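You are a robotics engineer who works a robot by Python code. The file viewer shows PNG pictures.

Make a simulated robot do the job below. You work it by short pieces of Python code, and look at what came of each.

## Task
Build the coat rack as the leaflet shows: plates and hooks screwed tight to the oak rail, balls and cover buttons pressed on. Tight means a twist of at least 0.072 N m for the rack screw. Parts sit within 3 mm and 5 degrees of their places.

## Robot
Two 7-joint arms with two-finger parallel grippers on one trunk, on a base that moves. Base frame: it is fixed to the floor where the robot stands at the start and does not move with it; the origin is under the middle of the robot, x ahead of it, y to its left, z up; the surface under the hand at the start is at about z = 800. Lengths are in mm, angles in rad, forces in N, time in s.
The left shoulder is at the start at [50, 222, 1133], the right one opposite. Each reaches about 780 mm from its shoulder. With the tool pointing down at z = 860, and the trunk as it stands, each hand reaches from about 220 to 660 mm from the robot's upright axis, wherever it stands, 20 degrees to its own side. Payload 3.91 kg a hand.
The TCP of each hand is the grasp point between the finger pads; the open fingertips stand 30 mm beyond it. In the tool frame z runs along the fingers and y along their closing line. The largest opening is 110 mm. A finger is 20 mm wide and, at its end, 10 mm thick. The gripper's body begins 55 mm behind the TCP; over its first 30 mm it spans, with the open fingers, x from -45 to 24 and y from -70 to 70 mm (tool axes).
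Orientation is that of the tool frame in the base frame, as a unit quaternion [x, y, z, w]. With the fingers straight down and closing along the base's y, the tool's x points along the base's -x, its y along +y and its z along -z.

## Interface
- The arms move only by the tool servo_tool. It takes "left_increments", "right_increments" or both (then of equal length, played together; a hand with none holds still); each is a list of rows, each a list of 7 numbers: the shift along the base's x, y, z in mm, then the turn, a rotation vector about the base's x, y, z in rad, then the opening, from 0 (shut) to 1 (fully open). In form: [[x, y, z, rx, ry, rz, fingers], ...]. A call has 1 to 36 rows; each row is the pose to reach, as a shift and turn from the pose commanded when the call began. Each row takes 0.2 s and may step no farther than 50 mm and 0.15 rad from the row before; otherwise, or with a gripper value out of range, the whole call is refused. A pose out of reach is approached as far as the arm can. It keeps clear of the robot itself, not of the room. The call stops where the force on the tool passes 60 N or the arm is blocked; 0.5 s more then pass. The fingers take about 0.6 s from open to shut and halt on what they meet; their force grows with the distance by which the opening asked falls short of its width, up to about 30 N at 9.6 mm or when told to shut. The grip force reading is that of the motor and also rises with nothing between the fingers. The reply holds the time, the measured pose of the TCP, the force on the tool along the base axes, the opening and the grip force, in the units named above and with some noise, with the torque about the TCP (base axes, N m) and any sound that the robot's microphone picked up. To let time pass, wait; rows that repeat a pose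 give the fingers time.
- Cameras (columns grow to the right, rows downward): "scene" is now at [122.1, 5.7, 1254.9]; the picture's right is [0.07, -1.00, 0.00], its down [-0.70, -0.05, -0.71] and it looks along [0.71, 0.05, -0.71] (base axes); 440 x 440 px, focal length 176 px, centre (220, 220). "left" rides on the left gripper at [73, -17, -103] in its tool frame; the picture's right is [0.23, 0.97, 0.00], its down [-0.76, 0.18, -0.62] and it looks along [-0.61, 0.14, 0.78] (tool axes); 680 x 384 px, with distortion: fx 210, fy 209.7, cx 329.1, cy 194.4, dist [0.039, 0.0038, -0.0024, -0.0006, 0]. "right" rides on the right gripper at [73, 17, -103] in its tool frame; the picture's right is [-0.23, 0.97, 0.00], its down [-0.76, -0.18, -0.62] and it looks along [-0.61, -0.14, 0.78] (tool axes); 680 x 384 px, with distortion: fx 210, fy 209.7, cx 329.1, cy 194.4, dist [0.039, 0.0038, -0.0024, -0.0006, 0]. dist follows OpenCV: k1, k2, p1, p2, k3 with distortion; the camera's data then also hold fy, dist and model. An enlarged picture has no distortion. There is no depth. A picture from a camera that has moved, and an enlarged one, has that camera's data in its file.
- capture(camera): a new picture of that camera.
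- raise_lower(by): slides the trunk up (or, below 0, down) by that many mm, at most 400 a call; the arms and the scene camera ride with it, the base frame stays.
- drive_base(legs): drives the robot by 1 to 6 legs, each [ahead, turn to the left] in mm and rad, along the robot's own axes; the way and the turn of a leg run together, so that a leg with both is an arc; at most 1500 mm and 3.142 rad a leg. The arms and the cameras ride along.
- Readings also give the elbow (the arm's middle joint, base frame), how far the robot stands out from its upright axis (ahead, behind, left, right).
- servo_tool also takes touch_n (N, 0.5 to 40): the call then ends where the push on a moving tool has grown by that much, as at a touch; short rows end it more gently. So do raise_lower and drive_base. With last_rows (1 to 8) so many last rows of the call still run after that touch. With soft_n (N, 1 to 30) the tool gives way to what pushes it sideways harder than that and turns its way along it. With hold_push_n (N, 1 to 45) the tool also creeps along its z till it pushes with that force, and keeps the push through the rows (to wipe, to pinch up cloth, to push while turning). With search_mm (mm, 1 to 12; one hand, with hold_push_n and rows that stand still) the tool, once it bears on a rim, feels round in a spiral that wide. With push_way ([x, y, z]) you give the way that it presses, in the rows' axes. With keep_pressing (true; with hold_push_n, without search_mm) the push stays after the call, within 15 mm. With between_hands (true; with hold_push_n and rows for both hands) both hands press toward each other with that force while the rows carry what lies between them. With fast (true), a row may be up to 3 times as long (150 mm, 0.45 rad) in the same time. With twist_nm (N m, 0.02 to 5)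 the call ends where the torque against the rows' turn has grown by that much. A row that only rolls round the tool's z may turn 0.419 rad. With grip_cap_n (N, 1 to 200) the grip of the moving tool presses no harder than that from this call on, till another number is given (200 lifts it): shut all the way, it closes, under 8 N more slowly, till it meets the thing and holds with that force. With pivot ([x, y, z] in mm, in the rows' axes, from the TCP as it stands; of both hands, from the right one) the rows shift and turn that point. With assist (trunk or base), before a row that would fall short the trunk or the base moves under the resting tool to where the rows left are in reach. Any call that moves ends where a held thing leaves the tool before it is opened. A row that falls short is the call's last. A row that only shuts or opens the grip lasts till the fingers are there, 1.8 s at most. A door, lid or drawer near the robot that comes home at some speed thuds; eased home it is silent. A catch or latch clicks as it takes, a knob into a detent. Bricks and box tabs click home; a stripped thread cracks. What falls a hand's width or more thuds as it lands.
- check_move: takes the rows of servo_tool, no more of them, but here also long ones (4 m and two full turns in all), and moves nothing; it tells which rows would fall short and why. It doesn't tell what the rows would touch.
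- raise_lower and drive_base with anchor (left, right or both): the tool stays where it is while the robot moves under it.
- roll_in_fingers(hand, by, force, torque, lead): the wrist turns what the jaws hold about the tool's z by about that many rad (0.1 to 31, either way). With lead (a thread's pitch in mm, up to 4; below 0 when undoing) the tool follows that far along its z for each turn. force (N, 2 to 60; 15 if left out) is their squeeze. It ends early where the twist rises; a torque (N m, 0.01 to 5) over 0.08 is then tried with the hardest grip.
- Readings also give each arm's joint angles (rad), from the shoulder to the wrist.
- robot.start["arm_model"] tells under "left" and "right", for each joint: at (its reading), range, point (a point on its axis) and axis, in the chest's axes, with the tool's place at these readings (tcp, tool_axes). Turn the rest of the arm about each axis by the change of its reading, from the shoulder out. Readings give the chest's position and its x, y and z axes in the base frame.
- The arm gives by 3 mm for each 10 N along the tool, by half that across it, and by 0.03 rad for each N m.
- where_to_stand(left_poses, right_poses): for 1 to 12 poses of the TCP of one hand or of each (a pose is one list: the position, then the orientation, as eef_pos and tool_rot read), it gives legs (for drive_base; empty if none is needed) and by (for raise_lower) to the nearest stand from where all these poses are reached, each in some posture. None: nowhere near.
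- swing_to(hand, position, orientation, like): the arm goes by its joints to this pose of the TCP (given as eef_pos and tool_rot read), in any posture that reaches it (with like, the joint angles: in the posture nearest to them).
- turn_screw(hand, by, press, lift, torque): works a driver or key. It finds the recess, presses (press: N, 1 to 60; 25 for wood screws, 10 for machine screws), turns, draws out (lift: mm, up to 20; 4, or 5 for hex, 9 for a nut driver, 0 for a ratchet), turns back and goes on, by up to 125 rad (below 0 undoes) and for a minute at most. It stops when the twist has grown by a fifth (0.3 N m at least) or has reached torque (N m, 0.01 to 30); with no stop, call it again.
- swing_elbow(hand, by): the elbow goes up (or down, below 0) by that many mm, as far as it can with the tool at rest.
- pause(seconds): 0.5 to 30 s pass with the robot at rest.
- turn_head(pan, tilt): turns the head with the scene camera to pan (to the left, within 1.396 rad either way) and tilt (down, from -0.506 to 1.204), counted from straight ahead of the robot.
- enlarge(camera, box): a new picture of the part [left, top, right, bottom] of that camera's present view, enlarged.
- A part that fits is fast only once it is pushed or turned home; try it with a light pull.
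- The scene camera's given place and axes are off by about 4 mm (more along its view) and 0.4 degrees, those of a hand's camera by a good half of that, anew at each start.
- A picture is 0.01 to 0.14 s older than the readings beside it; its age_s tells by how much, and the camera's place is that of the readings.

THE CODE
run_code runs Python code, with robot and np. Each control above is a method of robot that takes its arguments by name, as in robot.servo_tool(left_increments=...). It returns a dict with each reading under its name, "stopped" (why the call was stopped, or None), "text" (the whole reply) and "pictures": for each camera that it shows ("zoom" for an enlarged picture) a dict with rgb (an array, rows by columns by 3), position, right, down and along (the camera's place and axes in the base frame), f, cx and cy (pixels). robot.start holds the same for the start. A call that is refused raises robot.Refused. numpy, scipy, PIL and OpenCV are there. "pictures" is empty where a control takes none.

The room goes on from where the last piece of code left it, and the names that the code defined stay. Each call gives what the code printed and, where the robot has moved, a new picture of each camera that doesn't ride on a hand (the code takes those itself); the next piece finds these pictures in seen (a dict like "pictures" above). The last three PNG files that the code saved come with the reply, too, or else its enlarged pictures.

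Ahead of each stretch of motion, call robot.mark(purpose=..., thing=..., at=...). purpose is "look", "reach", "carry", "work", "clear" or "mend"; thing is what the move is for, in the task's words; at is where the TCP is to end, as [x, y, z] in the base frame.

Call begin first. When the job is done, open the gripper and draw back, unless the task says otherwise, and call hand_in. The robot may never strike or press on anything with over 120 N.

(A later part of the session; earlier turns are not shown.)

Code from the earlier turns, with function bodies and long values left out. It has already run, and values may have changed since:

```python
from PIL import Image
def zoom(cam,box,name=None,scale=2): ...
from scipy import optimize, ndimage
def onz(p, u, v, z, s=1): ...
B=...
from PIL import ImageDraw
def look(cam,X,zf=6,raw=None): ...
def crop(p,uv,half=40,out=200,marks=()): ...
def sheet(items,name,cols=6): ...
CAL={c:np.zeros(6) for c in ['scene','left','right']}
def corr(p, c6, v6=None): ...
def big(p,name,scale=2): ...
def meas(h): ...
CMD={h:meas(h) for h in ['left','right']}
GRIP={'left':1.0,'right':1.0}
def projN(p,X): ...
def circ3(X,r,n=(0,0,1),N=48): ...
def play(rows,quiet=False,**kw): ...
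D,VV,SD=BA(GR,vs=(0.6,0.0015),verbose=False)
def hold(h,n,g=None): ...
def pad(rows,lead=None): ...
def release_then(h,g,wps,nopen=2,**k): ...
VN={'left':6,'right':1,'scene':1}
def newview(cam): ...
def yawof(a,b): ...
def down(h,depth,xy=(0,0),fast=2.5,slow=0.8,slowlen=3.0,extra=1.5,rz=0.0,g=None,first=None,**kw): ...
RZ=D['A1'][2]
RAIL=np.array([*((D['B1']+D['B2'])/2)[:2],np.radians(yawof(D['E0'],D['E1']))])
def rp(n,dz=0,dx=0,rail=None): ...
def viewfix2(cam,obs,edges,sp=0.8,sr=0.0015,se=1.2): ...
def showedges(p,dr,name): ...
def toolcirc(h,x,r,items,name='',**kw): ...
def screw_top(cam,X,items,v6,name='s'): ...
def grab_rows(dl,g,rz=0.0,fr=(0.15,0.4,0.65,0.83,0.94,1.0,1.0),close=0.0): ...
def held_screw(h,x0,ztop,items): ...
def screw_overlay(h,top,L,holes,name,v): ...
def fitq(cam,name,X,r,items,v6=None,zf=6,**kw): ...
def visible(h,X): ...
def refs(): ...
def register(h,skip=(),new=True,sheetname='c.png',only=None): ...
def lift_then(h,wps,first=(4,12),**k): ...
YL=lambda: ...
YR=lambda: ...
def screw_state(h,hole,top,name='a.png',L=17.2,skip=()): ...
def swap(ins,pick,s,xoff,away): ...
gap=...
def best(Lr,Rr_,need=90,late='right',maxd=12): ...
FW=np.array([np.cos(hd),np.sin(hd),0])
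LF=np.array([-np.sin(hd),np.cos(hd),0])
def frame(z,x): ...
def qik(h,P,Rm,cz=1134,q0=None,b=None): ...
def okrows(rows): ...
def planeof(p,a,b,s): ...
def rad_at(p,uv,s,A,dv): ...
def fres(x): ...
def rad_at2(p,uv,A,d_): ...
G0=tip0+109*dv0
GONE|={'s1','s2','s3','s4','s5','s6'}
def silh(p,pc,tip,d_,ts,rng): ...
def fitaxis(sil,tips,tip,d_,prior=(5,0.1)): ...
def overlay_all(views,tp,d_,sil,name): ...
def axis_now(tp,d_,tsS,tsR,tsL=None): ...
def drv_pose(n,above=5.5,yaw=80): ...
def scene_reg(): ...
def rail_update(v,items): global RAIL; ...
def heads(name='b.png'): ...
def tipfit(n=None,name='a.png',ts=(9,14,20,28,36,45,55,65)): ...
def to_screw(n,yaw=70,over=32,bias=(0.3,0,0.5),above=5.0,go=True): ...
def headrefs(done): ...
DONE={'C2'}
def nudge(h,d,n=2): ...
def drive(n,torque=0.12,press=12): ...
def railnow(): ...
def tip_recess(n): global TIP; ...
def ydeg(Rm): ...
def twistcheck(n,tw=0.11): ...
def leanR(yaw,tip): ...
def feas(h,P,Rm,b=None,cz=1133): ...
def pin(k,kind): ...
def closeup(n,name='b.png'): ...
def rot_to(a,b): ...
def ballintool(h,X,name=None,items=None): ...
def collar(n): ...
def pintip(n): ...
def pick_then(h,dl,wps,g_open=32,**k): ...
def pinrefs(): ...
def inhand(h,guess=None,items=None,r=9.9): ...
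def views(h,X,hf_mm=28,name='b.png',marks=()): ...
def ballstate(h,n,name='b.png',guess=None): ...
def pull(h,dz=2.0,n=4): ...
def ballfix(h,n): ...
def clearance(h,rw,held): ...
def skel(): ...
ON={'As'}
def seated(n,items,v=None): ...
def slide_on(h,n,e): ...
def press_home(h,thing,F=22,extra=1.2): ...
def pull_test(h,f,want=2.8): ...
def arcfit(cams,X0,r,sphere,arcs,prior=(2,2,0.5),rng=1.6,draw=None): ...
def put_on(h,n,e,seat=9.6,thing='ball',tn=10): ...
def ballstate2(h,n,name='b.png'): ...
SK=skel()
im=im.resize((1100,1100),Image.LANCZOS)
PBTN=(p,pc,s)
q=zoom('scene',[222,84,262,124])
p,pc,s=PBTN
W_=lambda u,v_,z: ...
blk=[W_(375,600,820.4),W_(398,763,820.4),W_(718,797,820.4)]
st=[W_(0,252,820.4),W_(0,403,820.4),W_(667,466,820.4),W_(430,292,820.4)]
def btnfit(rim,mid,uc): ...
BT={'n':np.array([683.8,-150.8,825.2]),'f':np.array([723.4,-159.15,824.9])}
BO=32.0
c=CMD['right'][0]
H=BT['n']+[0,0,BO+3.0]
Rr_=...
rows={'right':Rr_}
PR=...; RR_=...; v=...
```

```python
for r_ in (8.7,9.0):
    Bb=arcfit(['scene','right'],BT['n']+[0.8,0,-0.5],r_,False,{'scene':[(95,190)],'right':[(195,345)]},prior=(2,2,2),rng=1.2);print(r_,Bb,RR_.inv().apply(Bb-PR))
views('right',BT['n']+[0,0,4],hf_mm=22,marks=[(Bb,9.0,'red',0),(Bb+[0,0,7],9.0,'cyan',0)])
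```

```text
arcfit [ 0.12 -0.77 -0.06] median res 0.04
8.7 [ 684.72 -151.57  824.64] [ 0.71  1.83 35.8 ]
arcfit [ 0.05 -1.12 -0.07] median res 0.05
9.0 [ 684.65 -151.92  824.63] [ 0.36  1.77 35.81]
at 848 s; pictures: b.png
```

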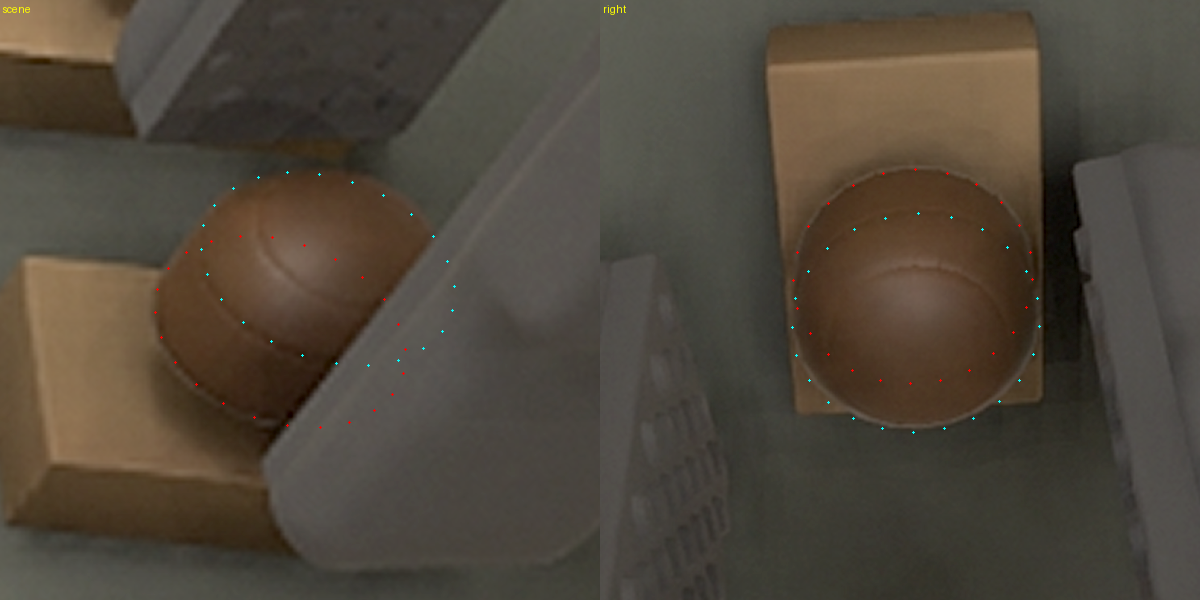

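```python
def pick_btn(h,dl,wps,**k):
    dl=np.array(dl,float);c,Rm=CMD[h];g0=GRIP[h]
    a=np.array([np.r_[dl*[1,1,0.6],0,0,0,g0],np.r_[dl,0,0,0,g0],np.r_[dl,0,0,0,22/110],np.r_[dl,0,0,0,0],np.r_[dl,0,0,0,0]])
    CMD[h]=(c+dl,Rm);GRIP[h]=0.0
    try:b=lift_then(h,wps,first=(3,8,16),**k)
    finally:CMD[h]=(c,Rm);GRIP[h]=g0
    b[:,:3]+=dl;return np.vstack([a,b])
dl=RR_.apply([0.5,1.8,35.8-BO]);print(dl)
HE0=rp('E0',13.5+4+BO);c=CMD['right'][0]
Rr_=pick_btn('right',dl,[(np.r_[c[:2]+0.06*(HE0-c)[:2],968],None,None),(np.r_[HE0[:2]+[0,-3],968],None,None),(HE0,None,None)],v=40,blend=36)
rows={'right':Rr_};P_=c+Rr_[:,:3]
print(clearance('right',Rr_,True),[round(np.linalg.norm(SK-(q-[0,0,46]),axis=1).min()) for q in P_],P_.round(0).tolist())
print(gap(pad({'right':Rr_,'left':hold('left',1)})),okrows(rows),qik('right',HE0,CMD['right'][1],cz=1122))
```

```text
[ 1.83  0.44 -3.79]
[144. 144. 145. 145. 145. 145. 143. 142. 134. 123. 105.  72.  42.  32.  44.  39.  28.  42.  42.  31.  41.  60.  61.  61.  61.] [166, 166, 166, 166, 166, 165, 164, 162, 152, 141, 120, 86, 53, 34, 49, 40, 15, 42, 44, 27, 50, 76, 73, 71, 71] [[686.0, -150.0, 858.0], [686.0, -150.0, 857.0], [686.0, -150.0, 857.0], [686.0, -150.0, 857.0], [686.0, -150.0, 857.0], [686.0, -150.0, 860.0], [686.0, -150.0, 865.0], [686.0, -150.0, 873.0], [685.0, -144.0, 893.0], [682.0, -134.0, 930.0], [677.0, -114.0, 961.0], [670.0, -77.0, 968.0], [662.0, -40.0, 968.0], [654.0, -2.0, 968.0], [647.0, 35.0, 968.0], [639.0, 73.0, 968.0], [631.0, 110.0, 968.0], [624.0, 148.0, 968.0], [616.0, 186.0, 968.0], [608.0, 223.0, 968.0], [601.0, 261.0, 968.0], [595.0, 291.0, 949.0], [594.0, 295.0, 911.0], [594.0, 296.0, 883.0], [594.0, 296.0, 869.0]]
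[566. 566. 566. 566. 566. 565. 564. 562. 550. 532. 506. 469. 431. 393. 355. 318. 280. 243. 207. 171. 136. 123. 138. 147. 152.] True (array([ 1.27, -0.28, -1.53,  1.43, -1.87,  1.66,  0.08]), np.float64(0.0), np.float64(0.0))
at 848 s; pictures: scene
```

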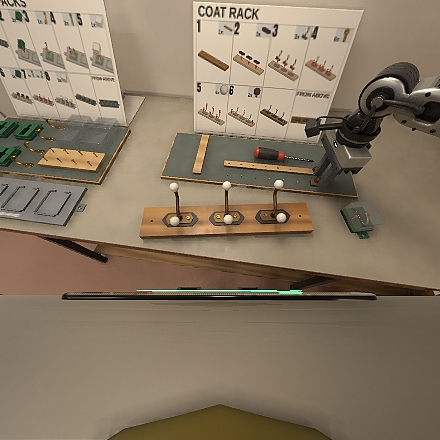

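```python
robot.mark(purpose="carry",thing="cover button",at=[float(x) for x in HE0])
r=play(rows)
v=scene_reg();rail_update(v,[]);headrefs(DONE);v,PR,RR_=register('right',sheetname='a.png')
Bb=PR+RR_.apply([0,0,BO]);print('true-CMD',PR-CMD['right'][0],'nominal bottom - hole',Bb-rp('E0'))
views('right',rp('E0',10),hf_mm=32,marks=[(Bb,8.9,'cyan',0),(rp('E0'),2.5,'red',0)])
```

```text
right pos [593.2 294.1 868.6] err [-0.84 -2.03 -0.51] rot err mrad [ 0.  -0.  -1.9] F [0.5 0.4 0.5] T [0. 0. 0.] w 16.4 gf 29.9 q [ 1.4  -0.28 -1.64  1.44 -1.74  1.53  0.12]
t 854.1 chest z 1122.5 right joints allow a turn about the tool's z of: [2.967, -3.142]
rail by ['E1'] moved [-0.03 -0.1   0.  ] now [587.91 110.04  -1.88]
right refs ['E0'] viewfix right [0.14 0.17 0.03] [-0.1   0.08  0.02] res [0. 0.]
true-CMD [-1.15 -1.48 -0.28] nominal bottom - hole [-1.03 -1.34 17.22]
at 854 s; pictures: scene, a.png, b.png
```

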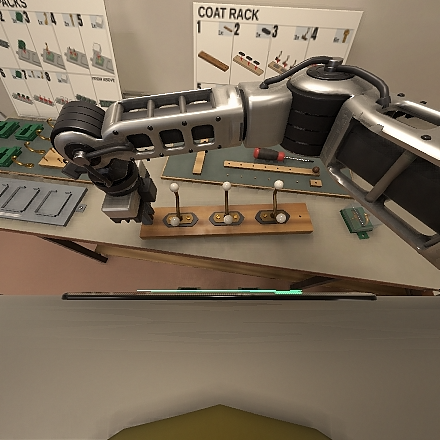

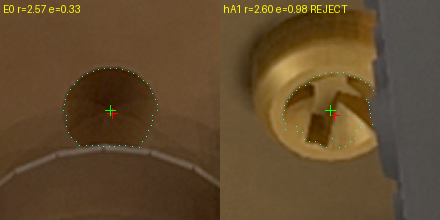

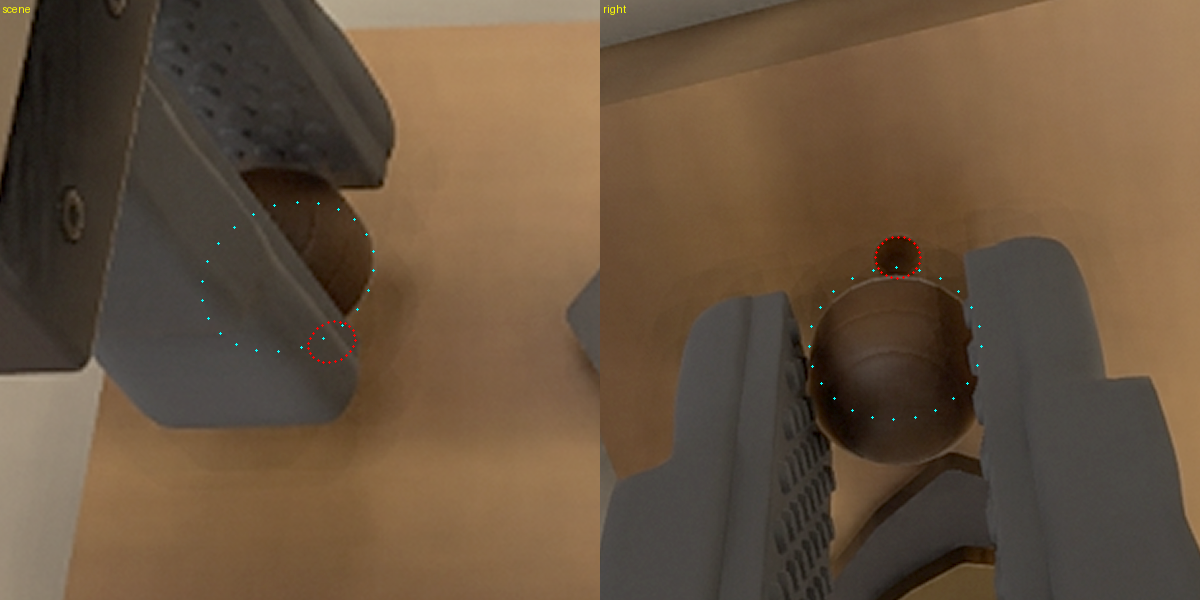

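```python
Bb=arcfit(['scene','right'],PR+RR_.apply([-0.6,0,BO-0.7]),8.9,False,{'scene':[(355,45)],'right':[(205,325)]},prior=(1,1,1.5),rng=1.2)
print('bottom in tool',RR_.inv().apply(Bb-PR),'bottom-hole',Bb-rp('E0'))
views('right',rp('E0',17),hf_mm=18,marks=[(Bb,8.9,'cyan',0),(Bb+[0,0,7],8.9,'lime',0),(rp('E0'),2.5,'red',0)])
X=rp('E0',12);newview('left');print(visible('left',X))
```

```text
arcfit [-0.02  0.12  0.94] median res 0.07
bottom in tool [-0.48 -0.03 30.36] bottom-hole [-1.07 -1.82 18.86]
True
at 854 s; pictures: b.png
```

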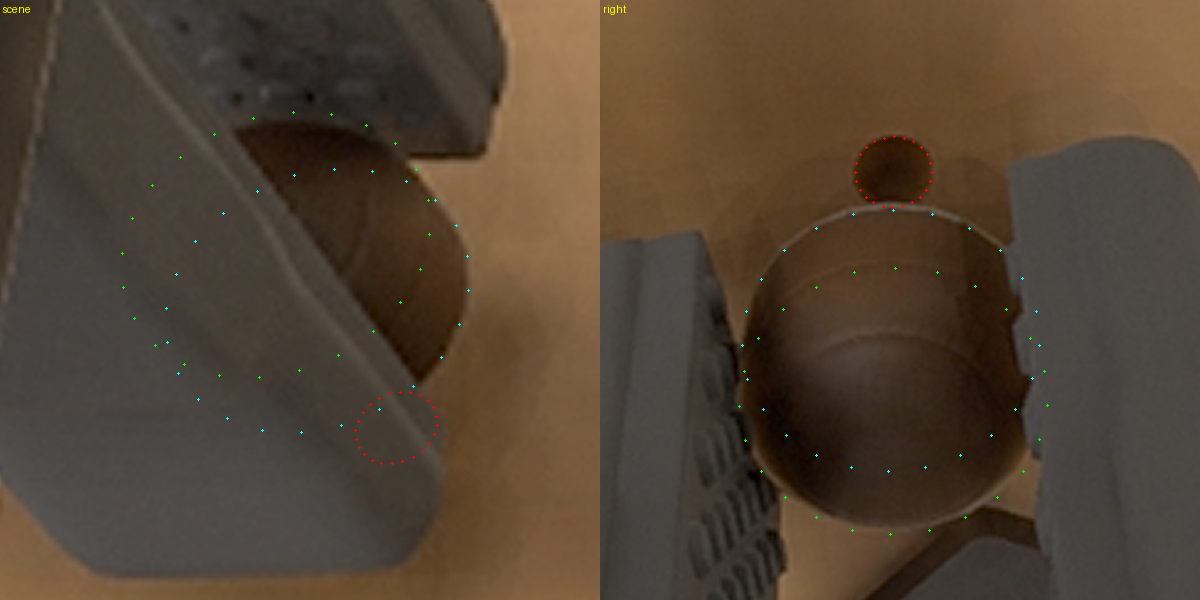

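```python
vl,PL,RL=register('left',sheetname='c.png')
p=look('left',X,8);pc=corr(p,CAL['left'],VV[vl]);uv=projN(pc,X)[0];hf=np.linalg.norm(np.diff(projN(pc,[X,X+pc['right']*30]),axis=0))
im=crop(p,uv,hf,800);a=np.asarray(im).astype(float);im=Image.fromarray((255*(a/255)**0.6).astype(np.uint8));d=ImageDraw.Draw(im)
for C,r_,col in [(Bb,8.9,'cyan'),(rp('E0'),2.5,'red'),(Bb-[0,0,13],2.3,'lime')]:
    for q in projN(pc,circ3(C,r_,N=20)):x,y=(q-uv+hf)*400/hf;d.ellipse([x-1,y-1,x+1,y+1],fill=col)
im.save('a.png')
```

```text
left refs ['E0'] viewfix left [0.1  0.05 0.1 ] [-0.12  0.18  0.04] res [0. 0.]
at 854 s; pictures: c.png, a.png
```

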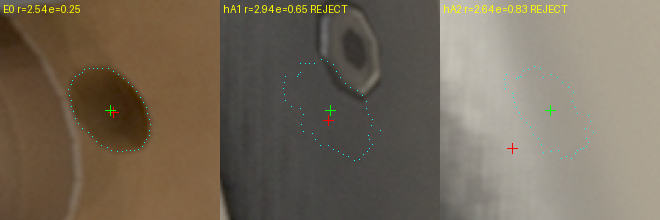

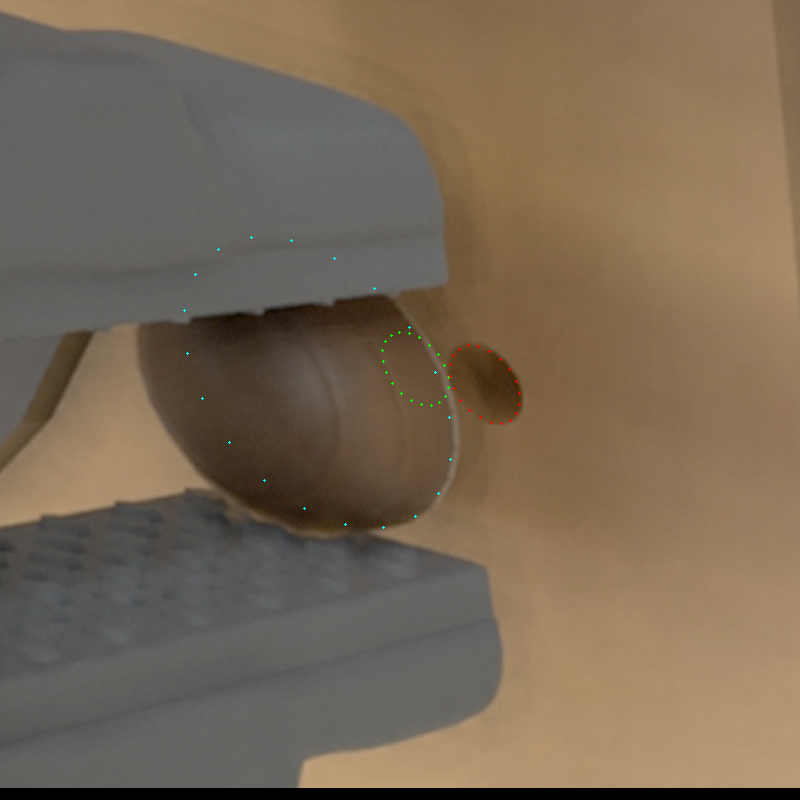

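```python
def put_btn(n,e,tn=9):
    h='right';robot.mark(purpose="work",thing="cover button",at=[float(x) for x in meas(h)[0]-e])
    z0=meas(h)[0][2];dep=e[2]
    r=down(h,dep,xy=(-e[0],-e[1]),first=[0.5,2.0],fast=1.8,slow=1.2,slowlen=2.4,extra=tn/2.3+1.5,touch_n=tn)
    snap='snap' in r['text'];print('snap',snap,'short by',round(dep-(z0-meas(h)[0][2]),1));return snap,r
def btnview(n):
    railnow();v,P,Rm=register('right',sheetname=None);B=P+Rm.apply([-0.3,0,30.7]);print('nominal bottom - hole',B-rp(n),'true-CMD',P-CMD['right'][0])
    views('right',rp(n,4),hf_mm=26,marks=[(rp(n),8.9,'red',0),(B,8.9,'cyan',0)]);return P,Rm
s,r=put_btn('E0',np.array([-1.05,-1.6,18.6]))
_=btnview('E0')
```

```text
right pos [594.5 295.3 853.3] err [-0.59 -2.43  0.  ] rot err mrad [ 0.  -0.  -1.9] F [ 0.4  0.4 -2.8] T [ 0.01 -0.05  0.02] w 16.3 gf 29.8 q [ 1.37 -0.29 -1.67  1.41 -1.75  1.5   0.11]
t 857.3 chest z 1122.3 right joints allow a turn about the tool's z of: [2.967, -3.142] | stopped in row 13 (right hand): the force on the tool changed by as much as was asked; the commanded pose now lies on the row's line, as far along as the tool got
went down 15.3 of 18.6
snap False short by 3.3
rail by ['E1'] moved [ 0.11 -0.05  0.  ] now [588.02 109.98  -1.88]
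right refs [] nominal bottom - hole [ 0.14 -0.18  2.71] true-CMD [-0.89 -1.64 -0.28]
at 857 s; pictures: scene, b.png
```

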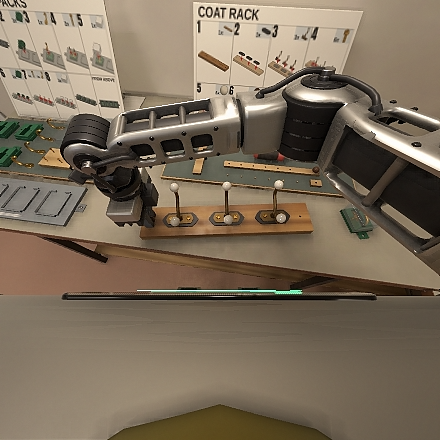

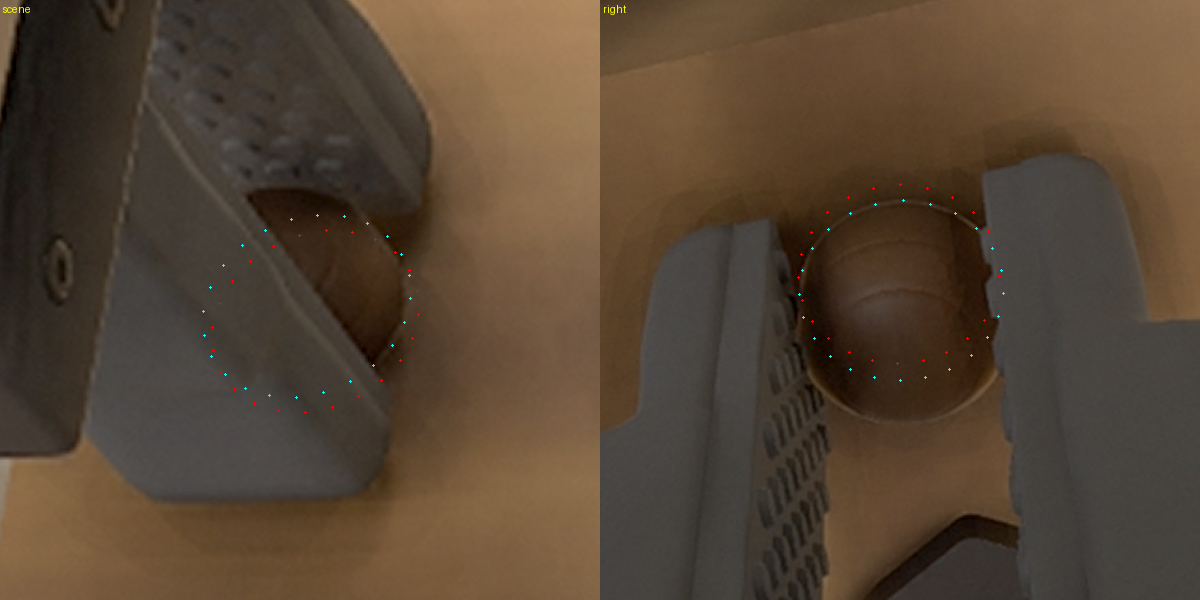

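```python
robot.mark(purpose="work",thing="cover button",at=[float(x) for x in meas('right')[0]-[0,0,3]])
z0=meas('right')[0][2]
r=play({'right':hold('right',7)},hold_push_n=22);f=r['right_wrist_force'][2]
CMD['right']=(np.r_[CMD['right'][0][:2],meas('right')[0][2]-f/2.5],CMD['right'][1]);print('sank',z0-meas('right')[0][2])
_=btnview('E0')
```

```text
right pos [594.3 296.1 849.8] err [-0.79 -1.63  0.  ] rot err mrad [ 1.4 -1.4 -1.9] F [ 0.2 -3.8 22.6] T [-0.18  0.12  0.04] w 16.3 gf 30.0 q [ 1.37 -0.29 -1.68  1.4  -1.76  1.49  0.1 ]
t 858.8 chest z 1123.5 right joints allow a turn about the tool's z of: [2.967, -2.967] | heard: snap
sank 3.5
rail by ['E1'] moved [-0.09  0.16  0.  ] now [587.92 110.15  -1.88]
right refs [] nominal bottom - hole [ 0.03 -0.29 -0.1 ] true-CMD [-1.13 -1.63  9.45]
at 859 s; pictures: scene, b.png
```

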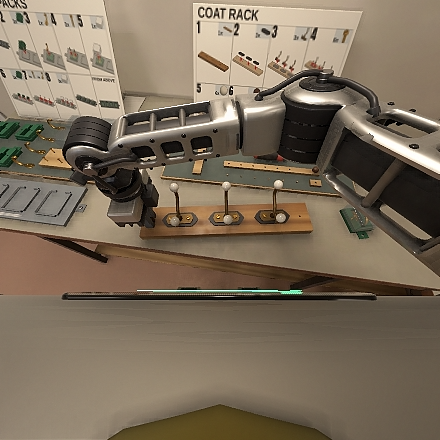

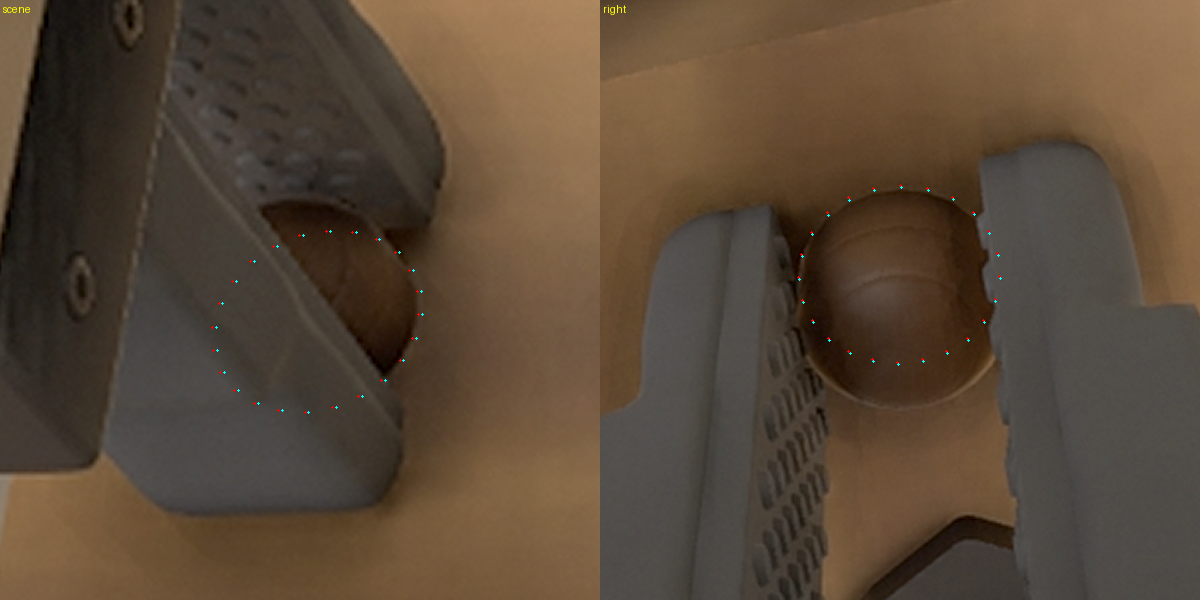

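```python
robot.mark(purpose="work",thing="cover button",at=[float(x) for x in meas('right')[0]+[0,0,1]])
r=pull_test('right',22.6,want=3.5)
_=btnview('E0')
```

```text
right pos [594.7 296.5 850.9] err [-0.39 -1.23 -2.69] rot err mrad [ 0.  -0.  -1.9] F [ 0.4  0.1 -4.8] T [0.01 0.01 0.04] w 16.3 gf 30.0 q [ 1.37 -0.29 -1.67  1.41 -1.75  1.5   0.1 ]
t 861.9 chest z 1123.3 right joints allow a turn about the tool's z of: [2.967, -2.967]
pull: rose 1.1 stopped False
rail by ['E1'] moved [ 0.25 -1.11  0.  ] now [588.17 109.03  -1.88]
right refs [] nominal bottom - hole [ 0.81 -0.23  2.02] true-CMD [-0.08 -2.6  -1.27]
at 862 s; pictures: scene, b.png
```

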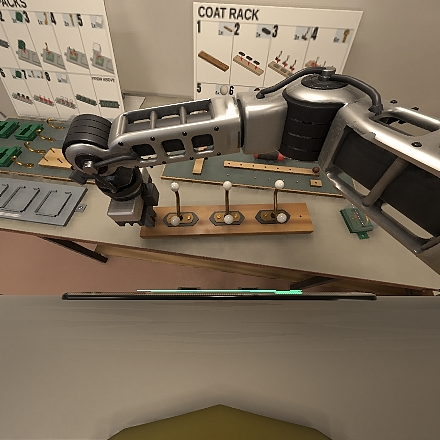

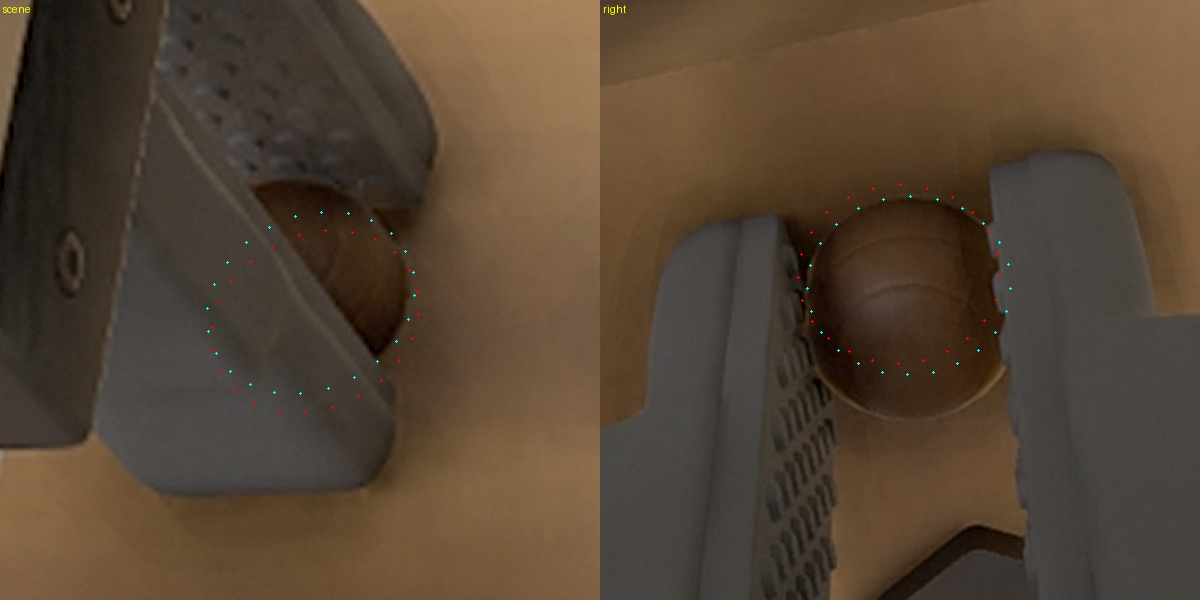

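```python
BT['f']=np.array([724.3,-160.1,824.4]);BO=33.0
c0,Rc=CMD['right'];a=np.array([[0,0,-1.7,0,0,0,0],[0,0,-3.2,0,0,0,0],[0,0,-3.2,0,0,0,0]],float)
c=c0-[0,0,3.2];CMD['right']=(c,Rc);H=BT['f']+[0,0,BO+3.0]
b=release_then('right',28,[(np.r_[c[:2]+[0,3],958],None,28),(np.r_[c[:2]+0.80*(H-c)[:2],956],None,28),(H+[0,0,38],None,28),(H+[1.2,2.0,0.5],None,28)],nopen=2,v=40,blend=30)
b[:,2]-=3.2;CMD['right']=(c0,Rc);Rr_=np.vstack([a,b]);rows={'right':Rr_}
print(clearance('right',Rr_,False),(c0+Rr_[:,:3]).round(0).tolist(),gap(pad({'right':Rr_,'left':hold('left',1)})).min())
if okrows(rows) and clearance('right',Rr_,False).min()>15:
    robot.mark(purpose="reach",thing="cover button",at=[float(x) for x in H])
    r=play(rows);GONE.add('E0')
    v=scene_reg()
    def rail_by_heads(v):
        global RAIL
        fo=[];items=[]
        for n in ['A1','A2','B1','B2','C1','C2','E1']:
            if n in GONE:continue
            z=0 if n=='E1' else 11.93
            ok,p,uv=fitq('scene',n,rp(n,z),2.47 if n=='E1' else 2.76,items,v6=VV[v],srch=3.0,zf=8)
            if ok:fo.append((n,onz(corr(p,CAL['scene'],VV[v]),*uv,RZ+z)))
        s=optimize.least_squares(lambda x:np.concatenate([(rp(n,rail=x)-X)[:2] for n,X in fo]),RAIL,loss='soft_l1',f_scale=0.3)
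        print('rail by',[n for n,_ in fo],'moved',(s.x-RAIL)*[1,1,57.3],'res',np.abs(s.fun).max().round(2));RAIL=s.x;headrefs(DONE)
    rail_by_heads(v);SK=skel()
    v,PR,RR_=register('right',sheetname=None);print('true-CMD',PR-CMD['right'][0])
    Bb=arcfit(['scene','right'],BT['f'],8.9,False,{'scene':[(95,190)],'right':[(195,345)]},prior=(1.5,1.5,1),rng=1.5);print(Bb,RR_.inv().apply(Bb-PR))
    views('right',Bb+[0,0,4],hf_mm=26,marks=[(Bb,8.9,'red',0),(Bb+[0,0,7],8.9,'cyan',0)])
    ims=[]
    for cam in ('scene','left'):
        if cam=='left':register('left',sheetname=None)
        X=rp('E0',4);p=look(cam,X,10);pc=corr(p,CAL[cam],VV[cam+str(VN[cam])]);uv=projN(pc,X)[0];hf=np.linalg.norm(np.diff(projN(pc,[X,X+pc['right']*20]),axis=0))
        im=crop(p,uv,hf,600);im=Image.fromarray((255*(np.asarray(im)/255)**0.6).astype(np.uint8));d=ImageDraw.Draw(im)
        for q in projN(pc,circ3(rp('E0'),8.9,N=24)):x,y=(q-uv+hf)*300/hf;d.ellipse([x-1,y-1,x+1,y+1],fill='cyan')
        ims.append((im,cam))
    sheet(ims,'a.png',2)
```

```text
[ 63.  63.  63.  65.  65.  64.  65.  64.  37.  20.  29.  44.  19.  23.  53.  34.  42.  65.  94. 125. 154. 164. 166.] [[595.0, 298.0, 852.0], [595.0, 298.0, 850.0], [595.0, 298.0, 850.0], [595.0, 298.0, 850.0], [595.0, 298.0, 850.0], [595.0, 298.0, 871.0], [595.0, 299.0, 908.0], [596.0, 297.0, 945.0], [605.0, 265.0, 958.0], [615.0, 229.0, 958.0], [625.0, 193.0, 957.0], [635.0, 157.0, 957.0], [645.0, 121.0, 957.0], [655.0, 86.0, 957.0], [665.0, 50.0, 957.0], [675.0, 14.0, 956.0], [686.0, -22.0, 956.0], [696.0, -58.0, 954.0], [705.0, -92.0, 941.0], [714.0, -123.0, 922.0], [722.0, -151.0, 900.0], [725.0, -159.0, 874.0], [726.0, -158.0, 861.0]] 122.0
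right pos [ 723.3 -159.6  860.8] err [-2.2 -1.5 -0.1] rot err mrad [-0.  -2.8 -1.9] F [-0.3  0.3  0.4] T [0.02 0.01 0.03] w 28.3 gf 0.0 q [ 1.33  0.94 -1.47  1.66 -1.72  1.48 -0.89]
t 867.1 chest z 1123.3 right joints allow a turn about the tool's z of: [3.84, -2.094]
rail by ['E1'] moved [ 0.01  0.17 -0.03] res 0.0
right refs ['E1'] viewfix right [0.5  0.84 1.04] [-0.57  0.73 -0.3 ] res [0.  0.1]
true-CMD [-0.83 -1.65 -0.32]
arcfit [-0.44  0.12  0.01] median res 0.03
[ 723.86 -159.98  824.41] [-0.29 -0.93 36.16]
left refs ['hA1', 'hA2'] viewfix left [ 0.11 -0.   -0.05] [ 0.06 -0.04  0.05] res [ 0.2 -0.  -0.2  0. ]
at 867 s; pictures: scene, b.png, a.png
```

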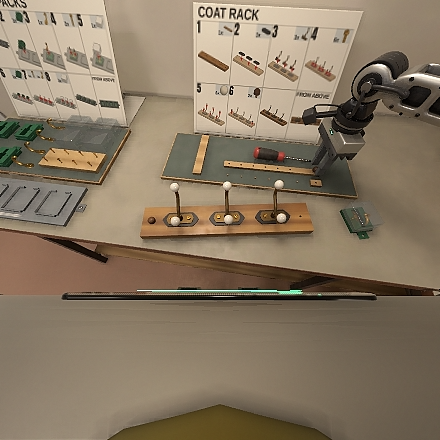

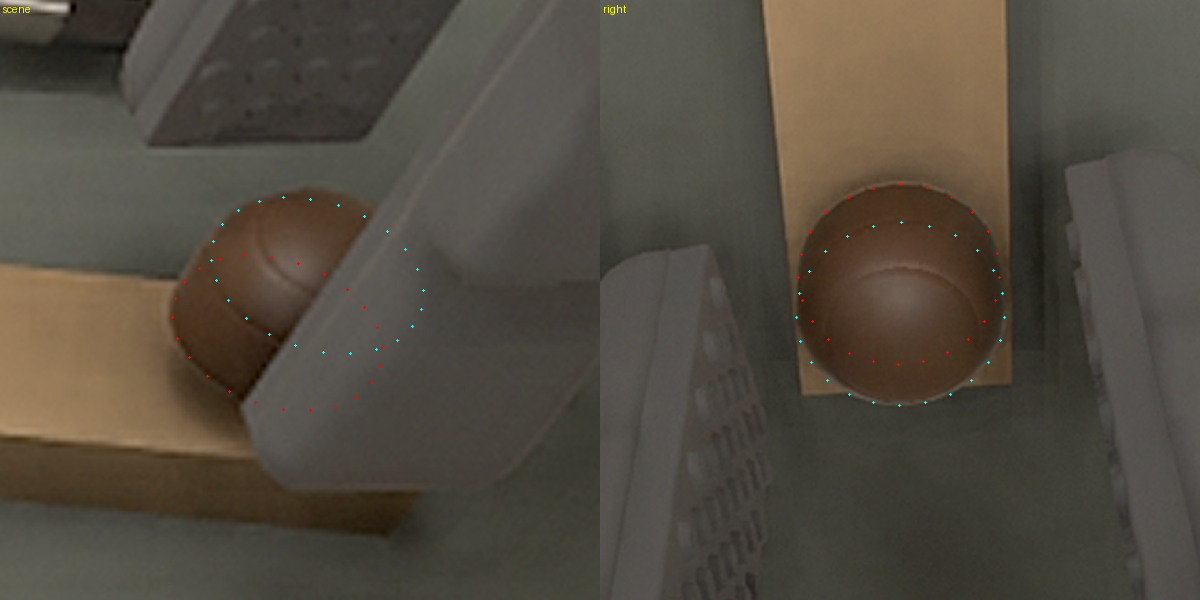

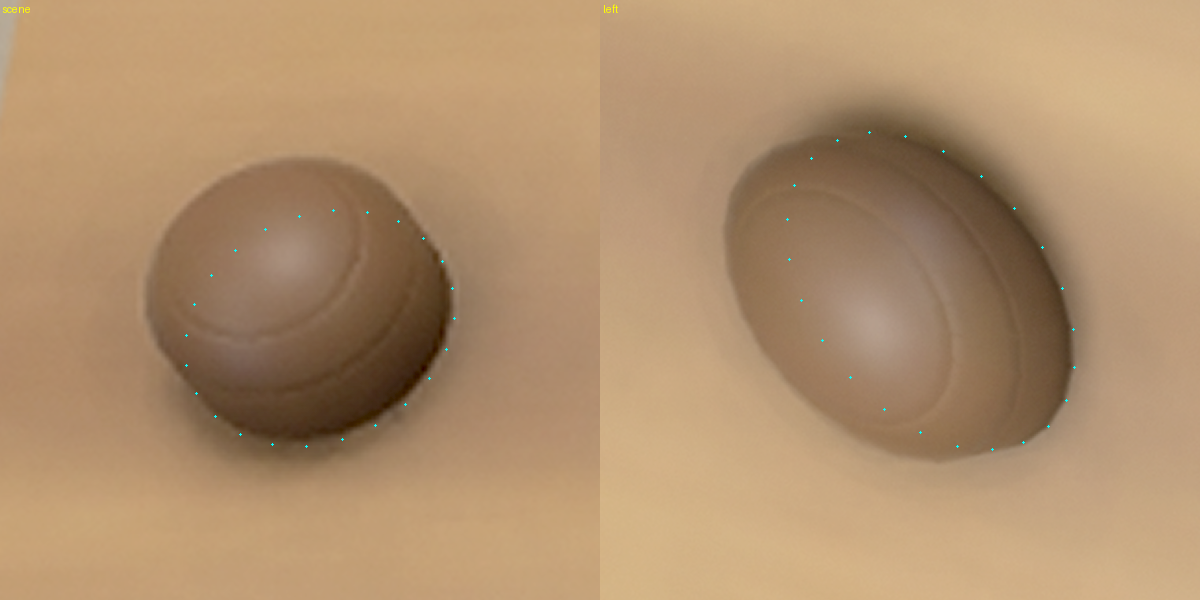

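```python
def rail_by_heads(v):
    global RAIL
    fo=[];items=[]
    for n in ['A1','A2','B1','B2','C1','C2']+([] if 'E1' in GONE else ['E1']):
        z=0 if n=='E1' else 11.93
        ok,p,uv=fitq('scene',n,rp(n,z),2.47 if n=='E1' else 2.76,items,v6=VV[v],srch=3.0,zf=8)
        if ok:fo.append((n,onz(corr(p,CAL['scene'],VV[v]),*uv,RZ+z)))
    s=optimize.least_squares(lambda x:np.r_[np.concatenate([(rp(n,rail=x)-X)[:2] for n,X in fo]),x[2]-RAIL[2]],RAIL,loss='soft_l1',f_scale=0.3)
    print('rail by',[n for n,_ in fo],'moved',(s.x-RAIL)*[1,1,57.3],'res',np.abs(s.fun).max().round(2));RAIL=s.x;headrefs(DONE)
rail_by_heads('scene'+str(VN['scene']))
dl=RR_.apply([-0.29,-0.93,36.16-BO]);HE1=rp('E1',13.5+3.5+BO);c=CMD['right'][0]
Rr_=pick_btn('right',dl,[(np.r_[c[:2]+0.08*(HE1-c)[:2],898],None,None),(np.r_[HE1[:2]+[8,-4],896],None,None),(HE1+[1,1.3,0],None,None)],v=30,blend=22)
rows={'right':Rr_};print(clearance('right',Rr_,True),(c+Rr_[:,:3]).round(0).tolist())
if okrows(rows):
    robot.mark(purpose="carry",thing="cover button",at=[float(x) for x in HE1])
    r=play(rows)
    rail_by_heads(scene_reg());v,PR,RR_=register('right',sheetname='a.png');print('true-CMD',PR-CMD['right'][0])
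    Bb=arcfit(['scene','right'],PR+RR_.apply([-0.3,0,32]),8.9,False,{'scene':[(135,185)],'right':[(205,325)]},prior=(1,0.5,1.5),rng=1.3)
    print('bottom in tool',RR_.inv().apply(Bb-PR),'bottom-hole',Bb-rp('E1'))
    views('right',rp('E1',12),hf_mm=24,marks=[(Bb,8.9,'cyan',0),(Bb+[0,0,7],8.9,'lime',0),(rp('E1'),2.5,'red',0)])
```

```text
rail by ['A1', 'A2', 'B1', 'B2', 'C1', 'E1'] moved [ 0.18  0.08 -0.06] res 0.15
[165. 166. 167. 168. 168. 167. 166. 165. 157. 135. 113.  95.  82.  69.  62.  60.] [[725.0, -158.0, 859.0], [725.0, -158.0, 858.0], [725.0, -158.0, 858.0], [725.0, -158.0, 858.0], [725.0, -158.0, 858.0], [725.0, -158.0, 861.0], [725.0, -158.0, 866.0], [725.0, -158.0, 874.0], [718.0, -154.0, 887.0], [696.0, -141.0, 898.0], [671.0, -127.0, 897.0], [647.0, -113.0, 897.0], [622.0, -99.0, 897.0], [597.0, -85.0, 894.0], [585.0, -77.0, 879.0], [583.0, -75.0, 870.0]]
right pos [581.9 -78.  869.8] err [-1.04 -2.59  0.19] rot err mrad [0.  2.8 1. ] F [ 0.4 -0.3  0.9] T [ 0.02  0.02 -0.01] w 16.6 gf 29.8 q [ 1.29  1.05 -1.52  2.3  -1.8   1.52 -0.36]
t 871.2 chest z 1123.9 right joints allow a turn about the tool's z of: [3.316, -2.618]
rail by ['A1', 'A2', 'B1', 'B2', 'C1', 'E1'] moved [-0.07  0.04 -0.  ] res 0.09
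right refs ['hC2'] viewfix right [1.09 0.57 0.32] [-0.33  0.43  0.2 ] res [0.1 0.1]
true-CMD [-1.73 -1.33  0.24]
arcfit [-0.1   0.28 -1.27] median res 0.07
bottom in tool [-0.02 -0.1  33.27] bottom-hole [-0.85 -0.04 16.97]
at 871 s; pictures: scene, a.png, b.png
```

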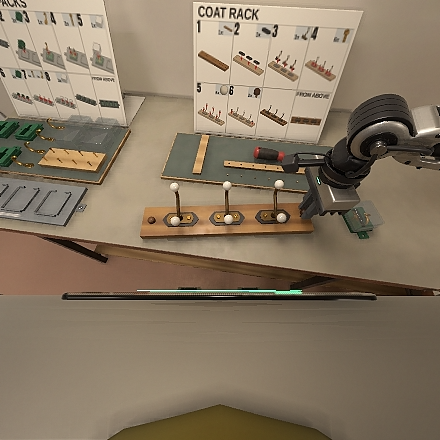

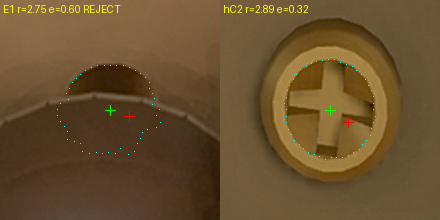

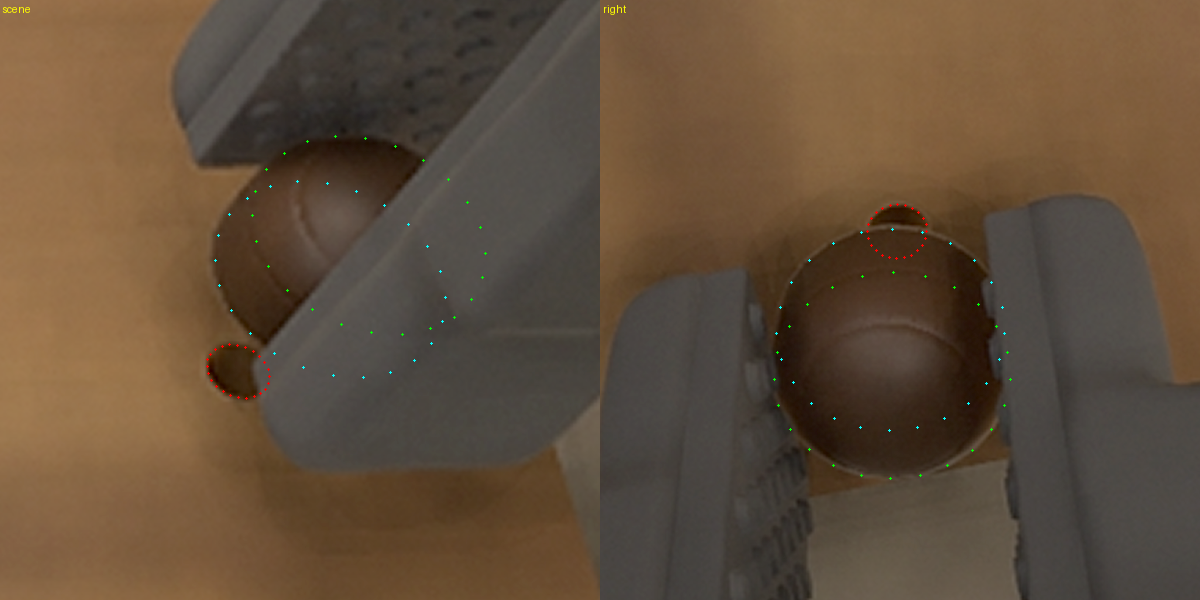

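```python
z0=meas('right')[0][2]
s,r=put_btn('E1',np.array([-0.85,0.1,16.9]));GONE.add('E1')
went=z0-meas('right')[0][2]
if not s and went>11.5:
    robot.mark(purpose="work",thing="cover button",at=[float(x) for x in meas('right')[0]-[0,0,3]])
    z1=meas('right')[0][2];r=play({'right':hold('right',7)},hold_push_n=22);f=r['right_wrist_force'][2];s='snap' in r['text']
    CMD['right']=(np.r_[CMD['right'][0][:2],meas('right')[0][2]-f/2.5],CMD['right'][1]);print('sank',z1-meas('right')[0][2],'snap',s)
else:f=max(0,r['right_wrist_force'][2])
if s:r=pull_test('right',f,want=1.5) if False else play({'right':np.array([[0,0,z,0,0,0,0] for z in list(np.linspace(0,f/2.5+1.3,5)[1:])+[f/2.5+1.3]*2])})
rail_by_heads(scene_reg());v,PR,RR_=register('right',sheetname=None);B=PR+RR_.apply([0,0,33.2]);print('bottom-hole',B-rp('E1'))
views('right',rp('E1',4),hf_mm=26,marks=[(rp('E1'),8.9,'red',0),(B,8.9,'cyan',0)])
```

```text
right pos [582.  -77.4 854.9] err [-1.79 -1.89 -0.  ] rot err mrad [1.5 4.2 1. ] F [-0.5 -0.2 -2.9] T [-0.03  0.    0.01] w 16.5 gf 30.0 q [ 1.25  1.05 -1.54  2.28 -1.84  1.49 -0.37]
t 874.3 chest z 1123.8 right joints allow a turn about the tool's z of: [3.316, -2.618] | stopped in row 13 (right hand): the force on the tool changed by as much as was asked; the commanded pose now lies on the row's line, as far along as the tool got
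went down 14.9 of 16.9
snap False short by 2.0
right pos [582.4 -77.3 850.4] err [-1.39 -1.79  0.  ] rot err mrad [-1.4  1.4  1. ] F [-4.1 -2.3 22.8] T [-0.02  0.16  0.05] w 16.5 gf 30.0 q [ 1.24  1.04 -1.54  2.27 -1.86  1.48 -0.38]
t 875.8 chest z 1122.7 right joints allow a turn about the tool's z of: [3.665, -2.618] | heard: snap
sank 4.5 snap True
right pos [584.9 -78.3 850.9] err [ 1.11 -2.79 -0.8 ] rot err mrad [0.  2.8 1. ] F [ 0.2  0.6 -6.1] T [0. 0. 0.] w 16.5 gf 30.3 q [ 1.24  1.04 -1.54  2.27 -1.85  1.49 -0.38]
t 877.1 chest z 1122.9 right joints allow a turn about the tool's z of: [3.316, -2.618]
code23:31: RuntimeWarning: invalid value encountered in sqrt
  gr=sc(samp(img,Q+Nn[:,None]),samp(img,Q-Nn[:,None]));off=tt[gr.argmax(1)];wt=np.sqrt(np.clip(gr.max(1),0,np.median(gr.max(1))))
Traceback (most recent call last):
  File "code181", line 10, in <module>
    rail_by_heads(scene_reg());v,PR,RR_=register('right',sheetname=None);B=PR+RR_.apply([0,0,33.2]);print('bottom-hole',B-rp('E1'))
    ~~~~~~~~~~~~~^^^^^^^^^^^^^
  File "code180", line 6, in rail_by_heads
    ok,p,uv=fitq('scene',n,rp(n,z),2.47 if n=='E1' else 2.76,items,v6=VV[v],srch=3.0,zf=8)
            ~~~~^^^^^^^^^^^^^^^^^^^^^^^^^^^^^^^^^^^^^^^^^^^^^^^^^^^^^^^^^^^^^^^^^^^^^^^^^^
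  File "code72", line 4, in fitq
    uv,k,e,pts,c0,rp_=circfit(p,pc,X,r,**kw)
                      ~~~~~~~^^^^^^^^^^^^^^^
  File "code23", line 34, in circfit
    x=np.linalg.lstsq(A*w2[:,None],off*w2,rcond=None)[0];rs=off-A@x;w2=wt/np.sqrt(1+(rs/0.5)**2)
      ~~~~~~~~~~~~~~~^^^^^^^^^^^^^^^^^^^^^^^^^^^^^^^^
numpy.linalg.LinAlgError: SVD did not converge in Linear Least Squares
at 877 s; pictures: scene, 1993_zoom.png, 1994_zoom.png, 1995_zoom.png
```

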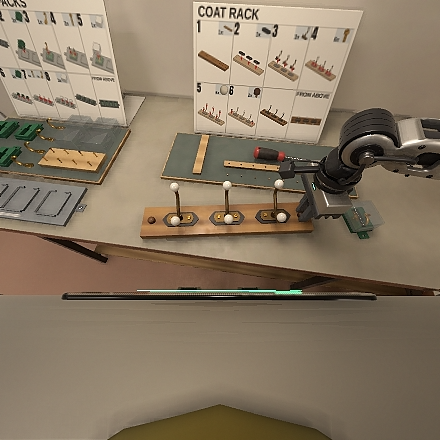

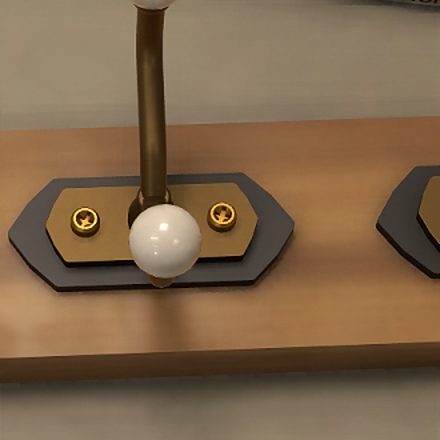

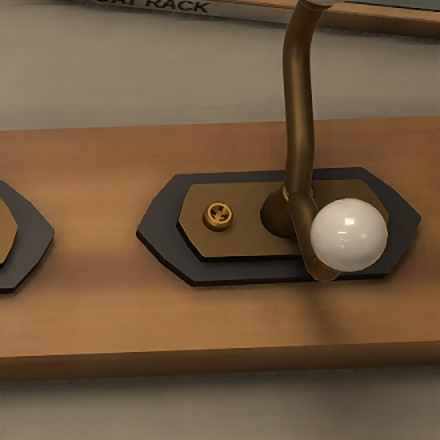

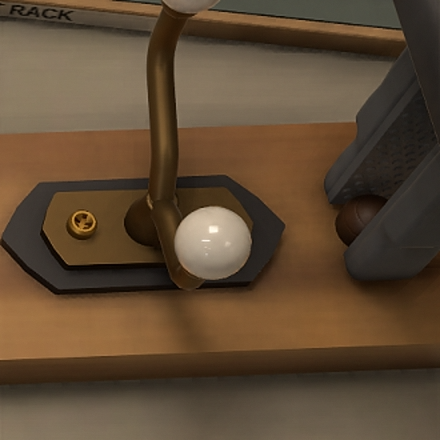

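```python
c0,Rc=CMD['right'];a=np.array([[0,0,-2.2,0,0,0,0],[0,0,-2.2,0,0,0,0]],float)
c=c0-[0,0,2.2];CMD['right']=(c,Rc);REST_R=np.array([590.,-250,1040])
b=release_then('right',30,[(c+[0,-4,75],None,32),(REST_R,None,60)],nopen=2,v=38,blend=35)
b[:,2]-=2.2;CMD['right']=(c0,Rc);rows={'right':np.vstack([a,b])}
if okrows(rows):
    robot.mark(purpose="clear",thing="cover button",at=[float(x) for x in REST_R])
    r=play(rows)
v=scene_reg()
p=look('scene',rp('Bp',30),2.2);im=Image.fromarray(np.asarray(p['rgb']).astype(np.uint8)).resize((1500,1500),Image.LANCZOS);im.crop((0,400,1500,1100)).save('a.png')
ims=[]
for n in ('E0','Ap','Bp','Cp','E1'):
    q=look('scene',rp(n,25 if 'p' in n else 5),6 if 'p' in n else 12);ims.append((Image.fromarray(np.asarray(q['rgb']).astype(np.uint8)),n))
q=look('scene',G0,4);ims.append((Image.fromarray(np.asarray(q['rgb']).astype(np.uint8)),'driver'))
sheet(ims,'b.png',3)
```

```text
right pos [ 587.7 -249.8 1040.9] err [-2.3  0.2  0.9] rot err mrad [ 2.8 -0.   1. ] F [ 0.8 -0.5 -0.3] T [-0.02  0.01  0.02] w 60.4 gf 0.0 q [ 1.55  1.45 -1.17  2.03 -1.4   1.91 -1.  ]
t 880.8 chest z 1123.0 right joints allow a turn about the tool's z of: [4.014, -1.92]
at 881 s; pictures: scene, a.png, b.png
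```

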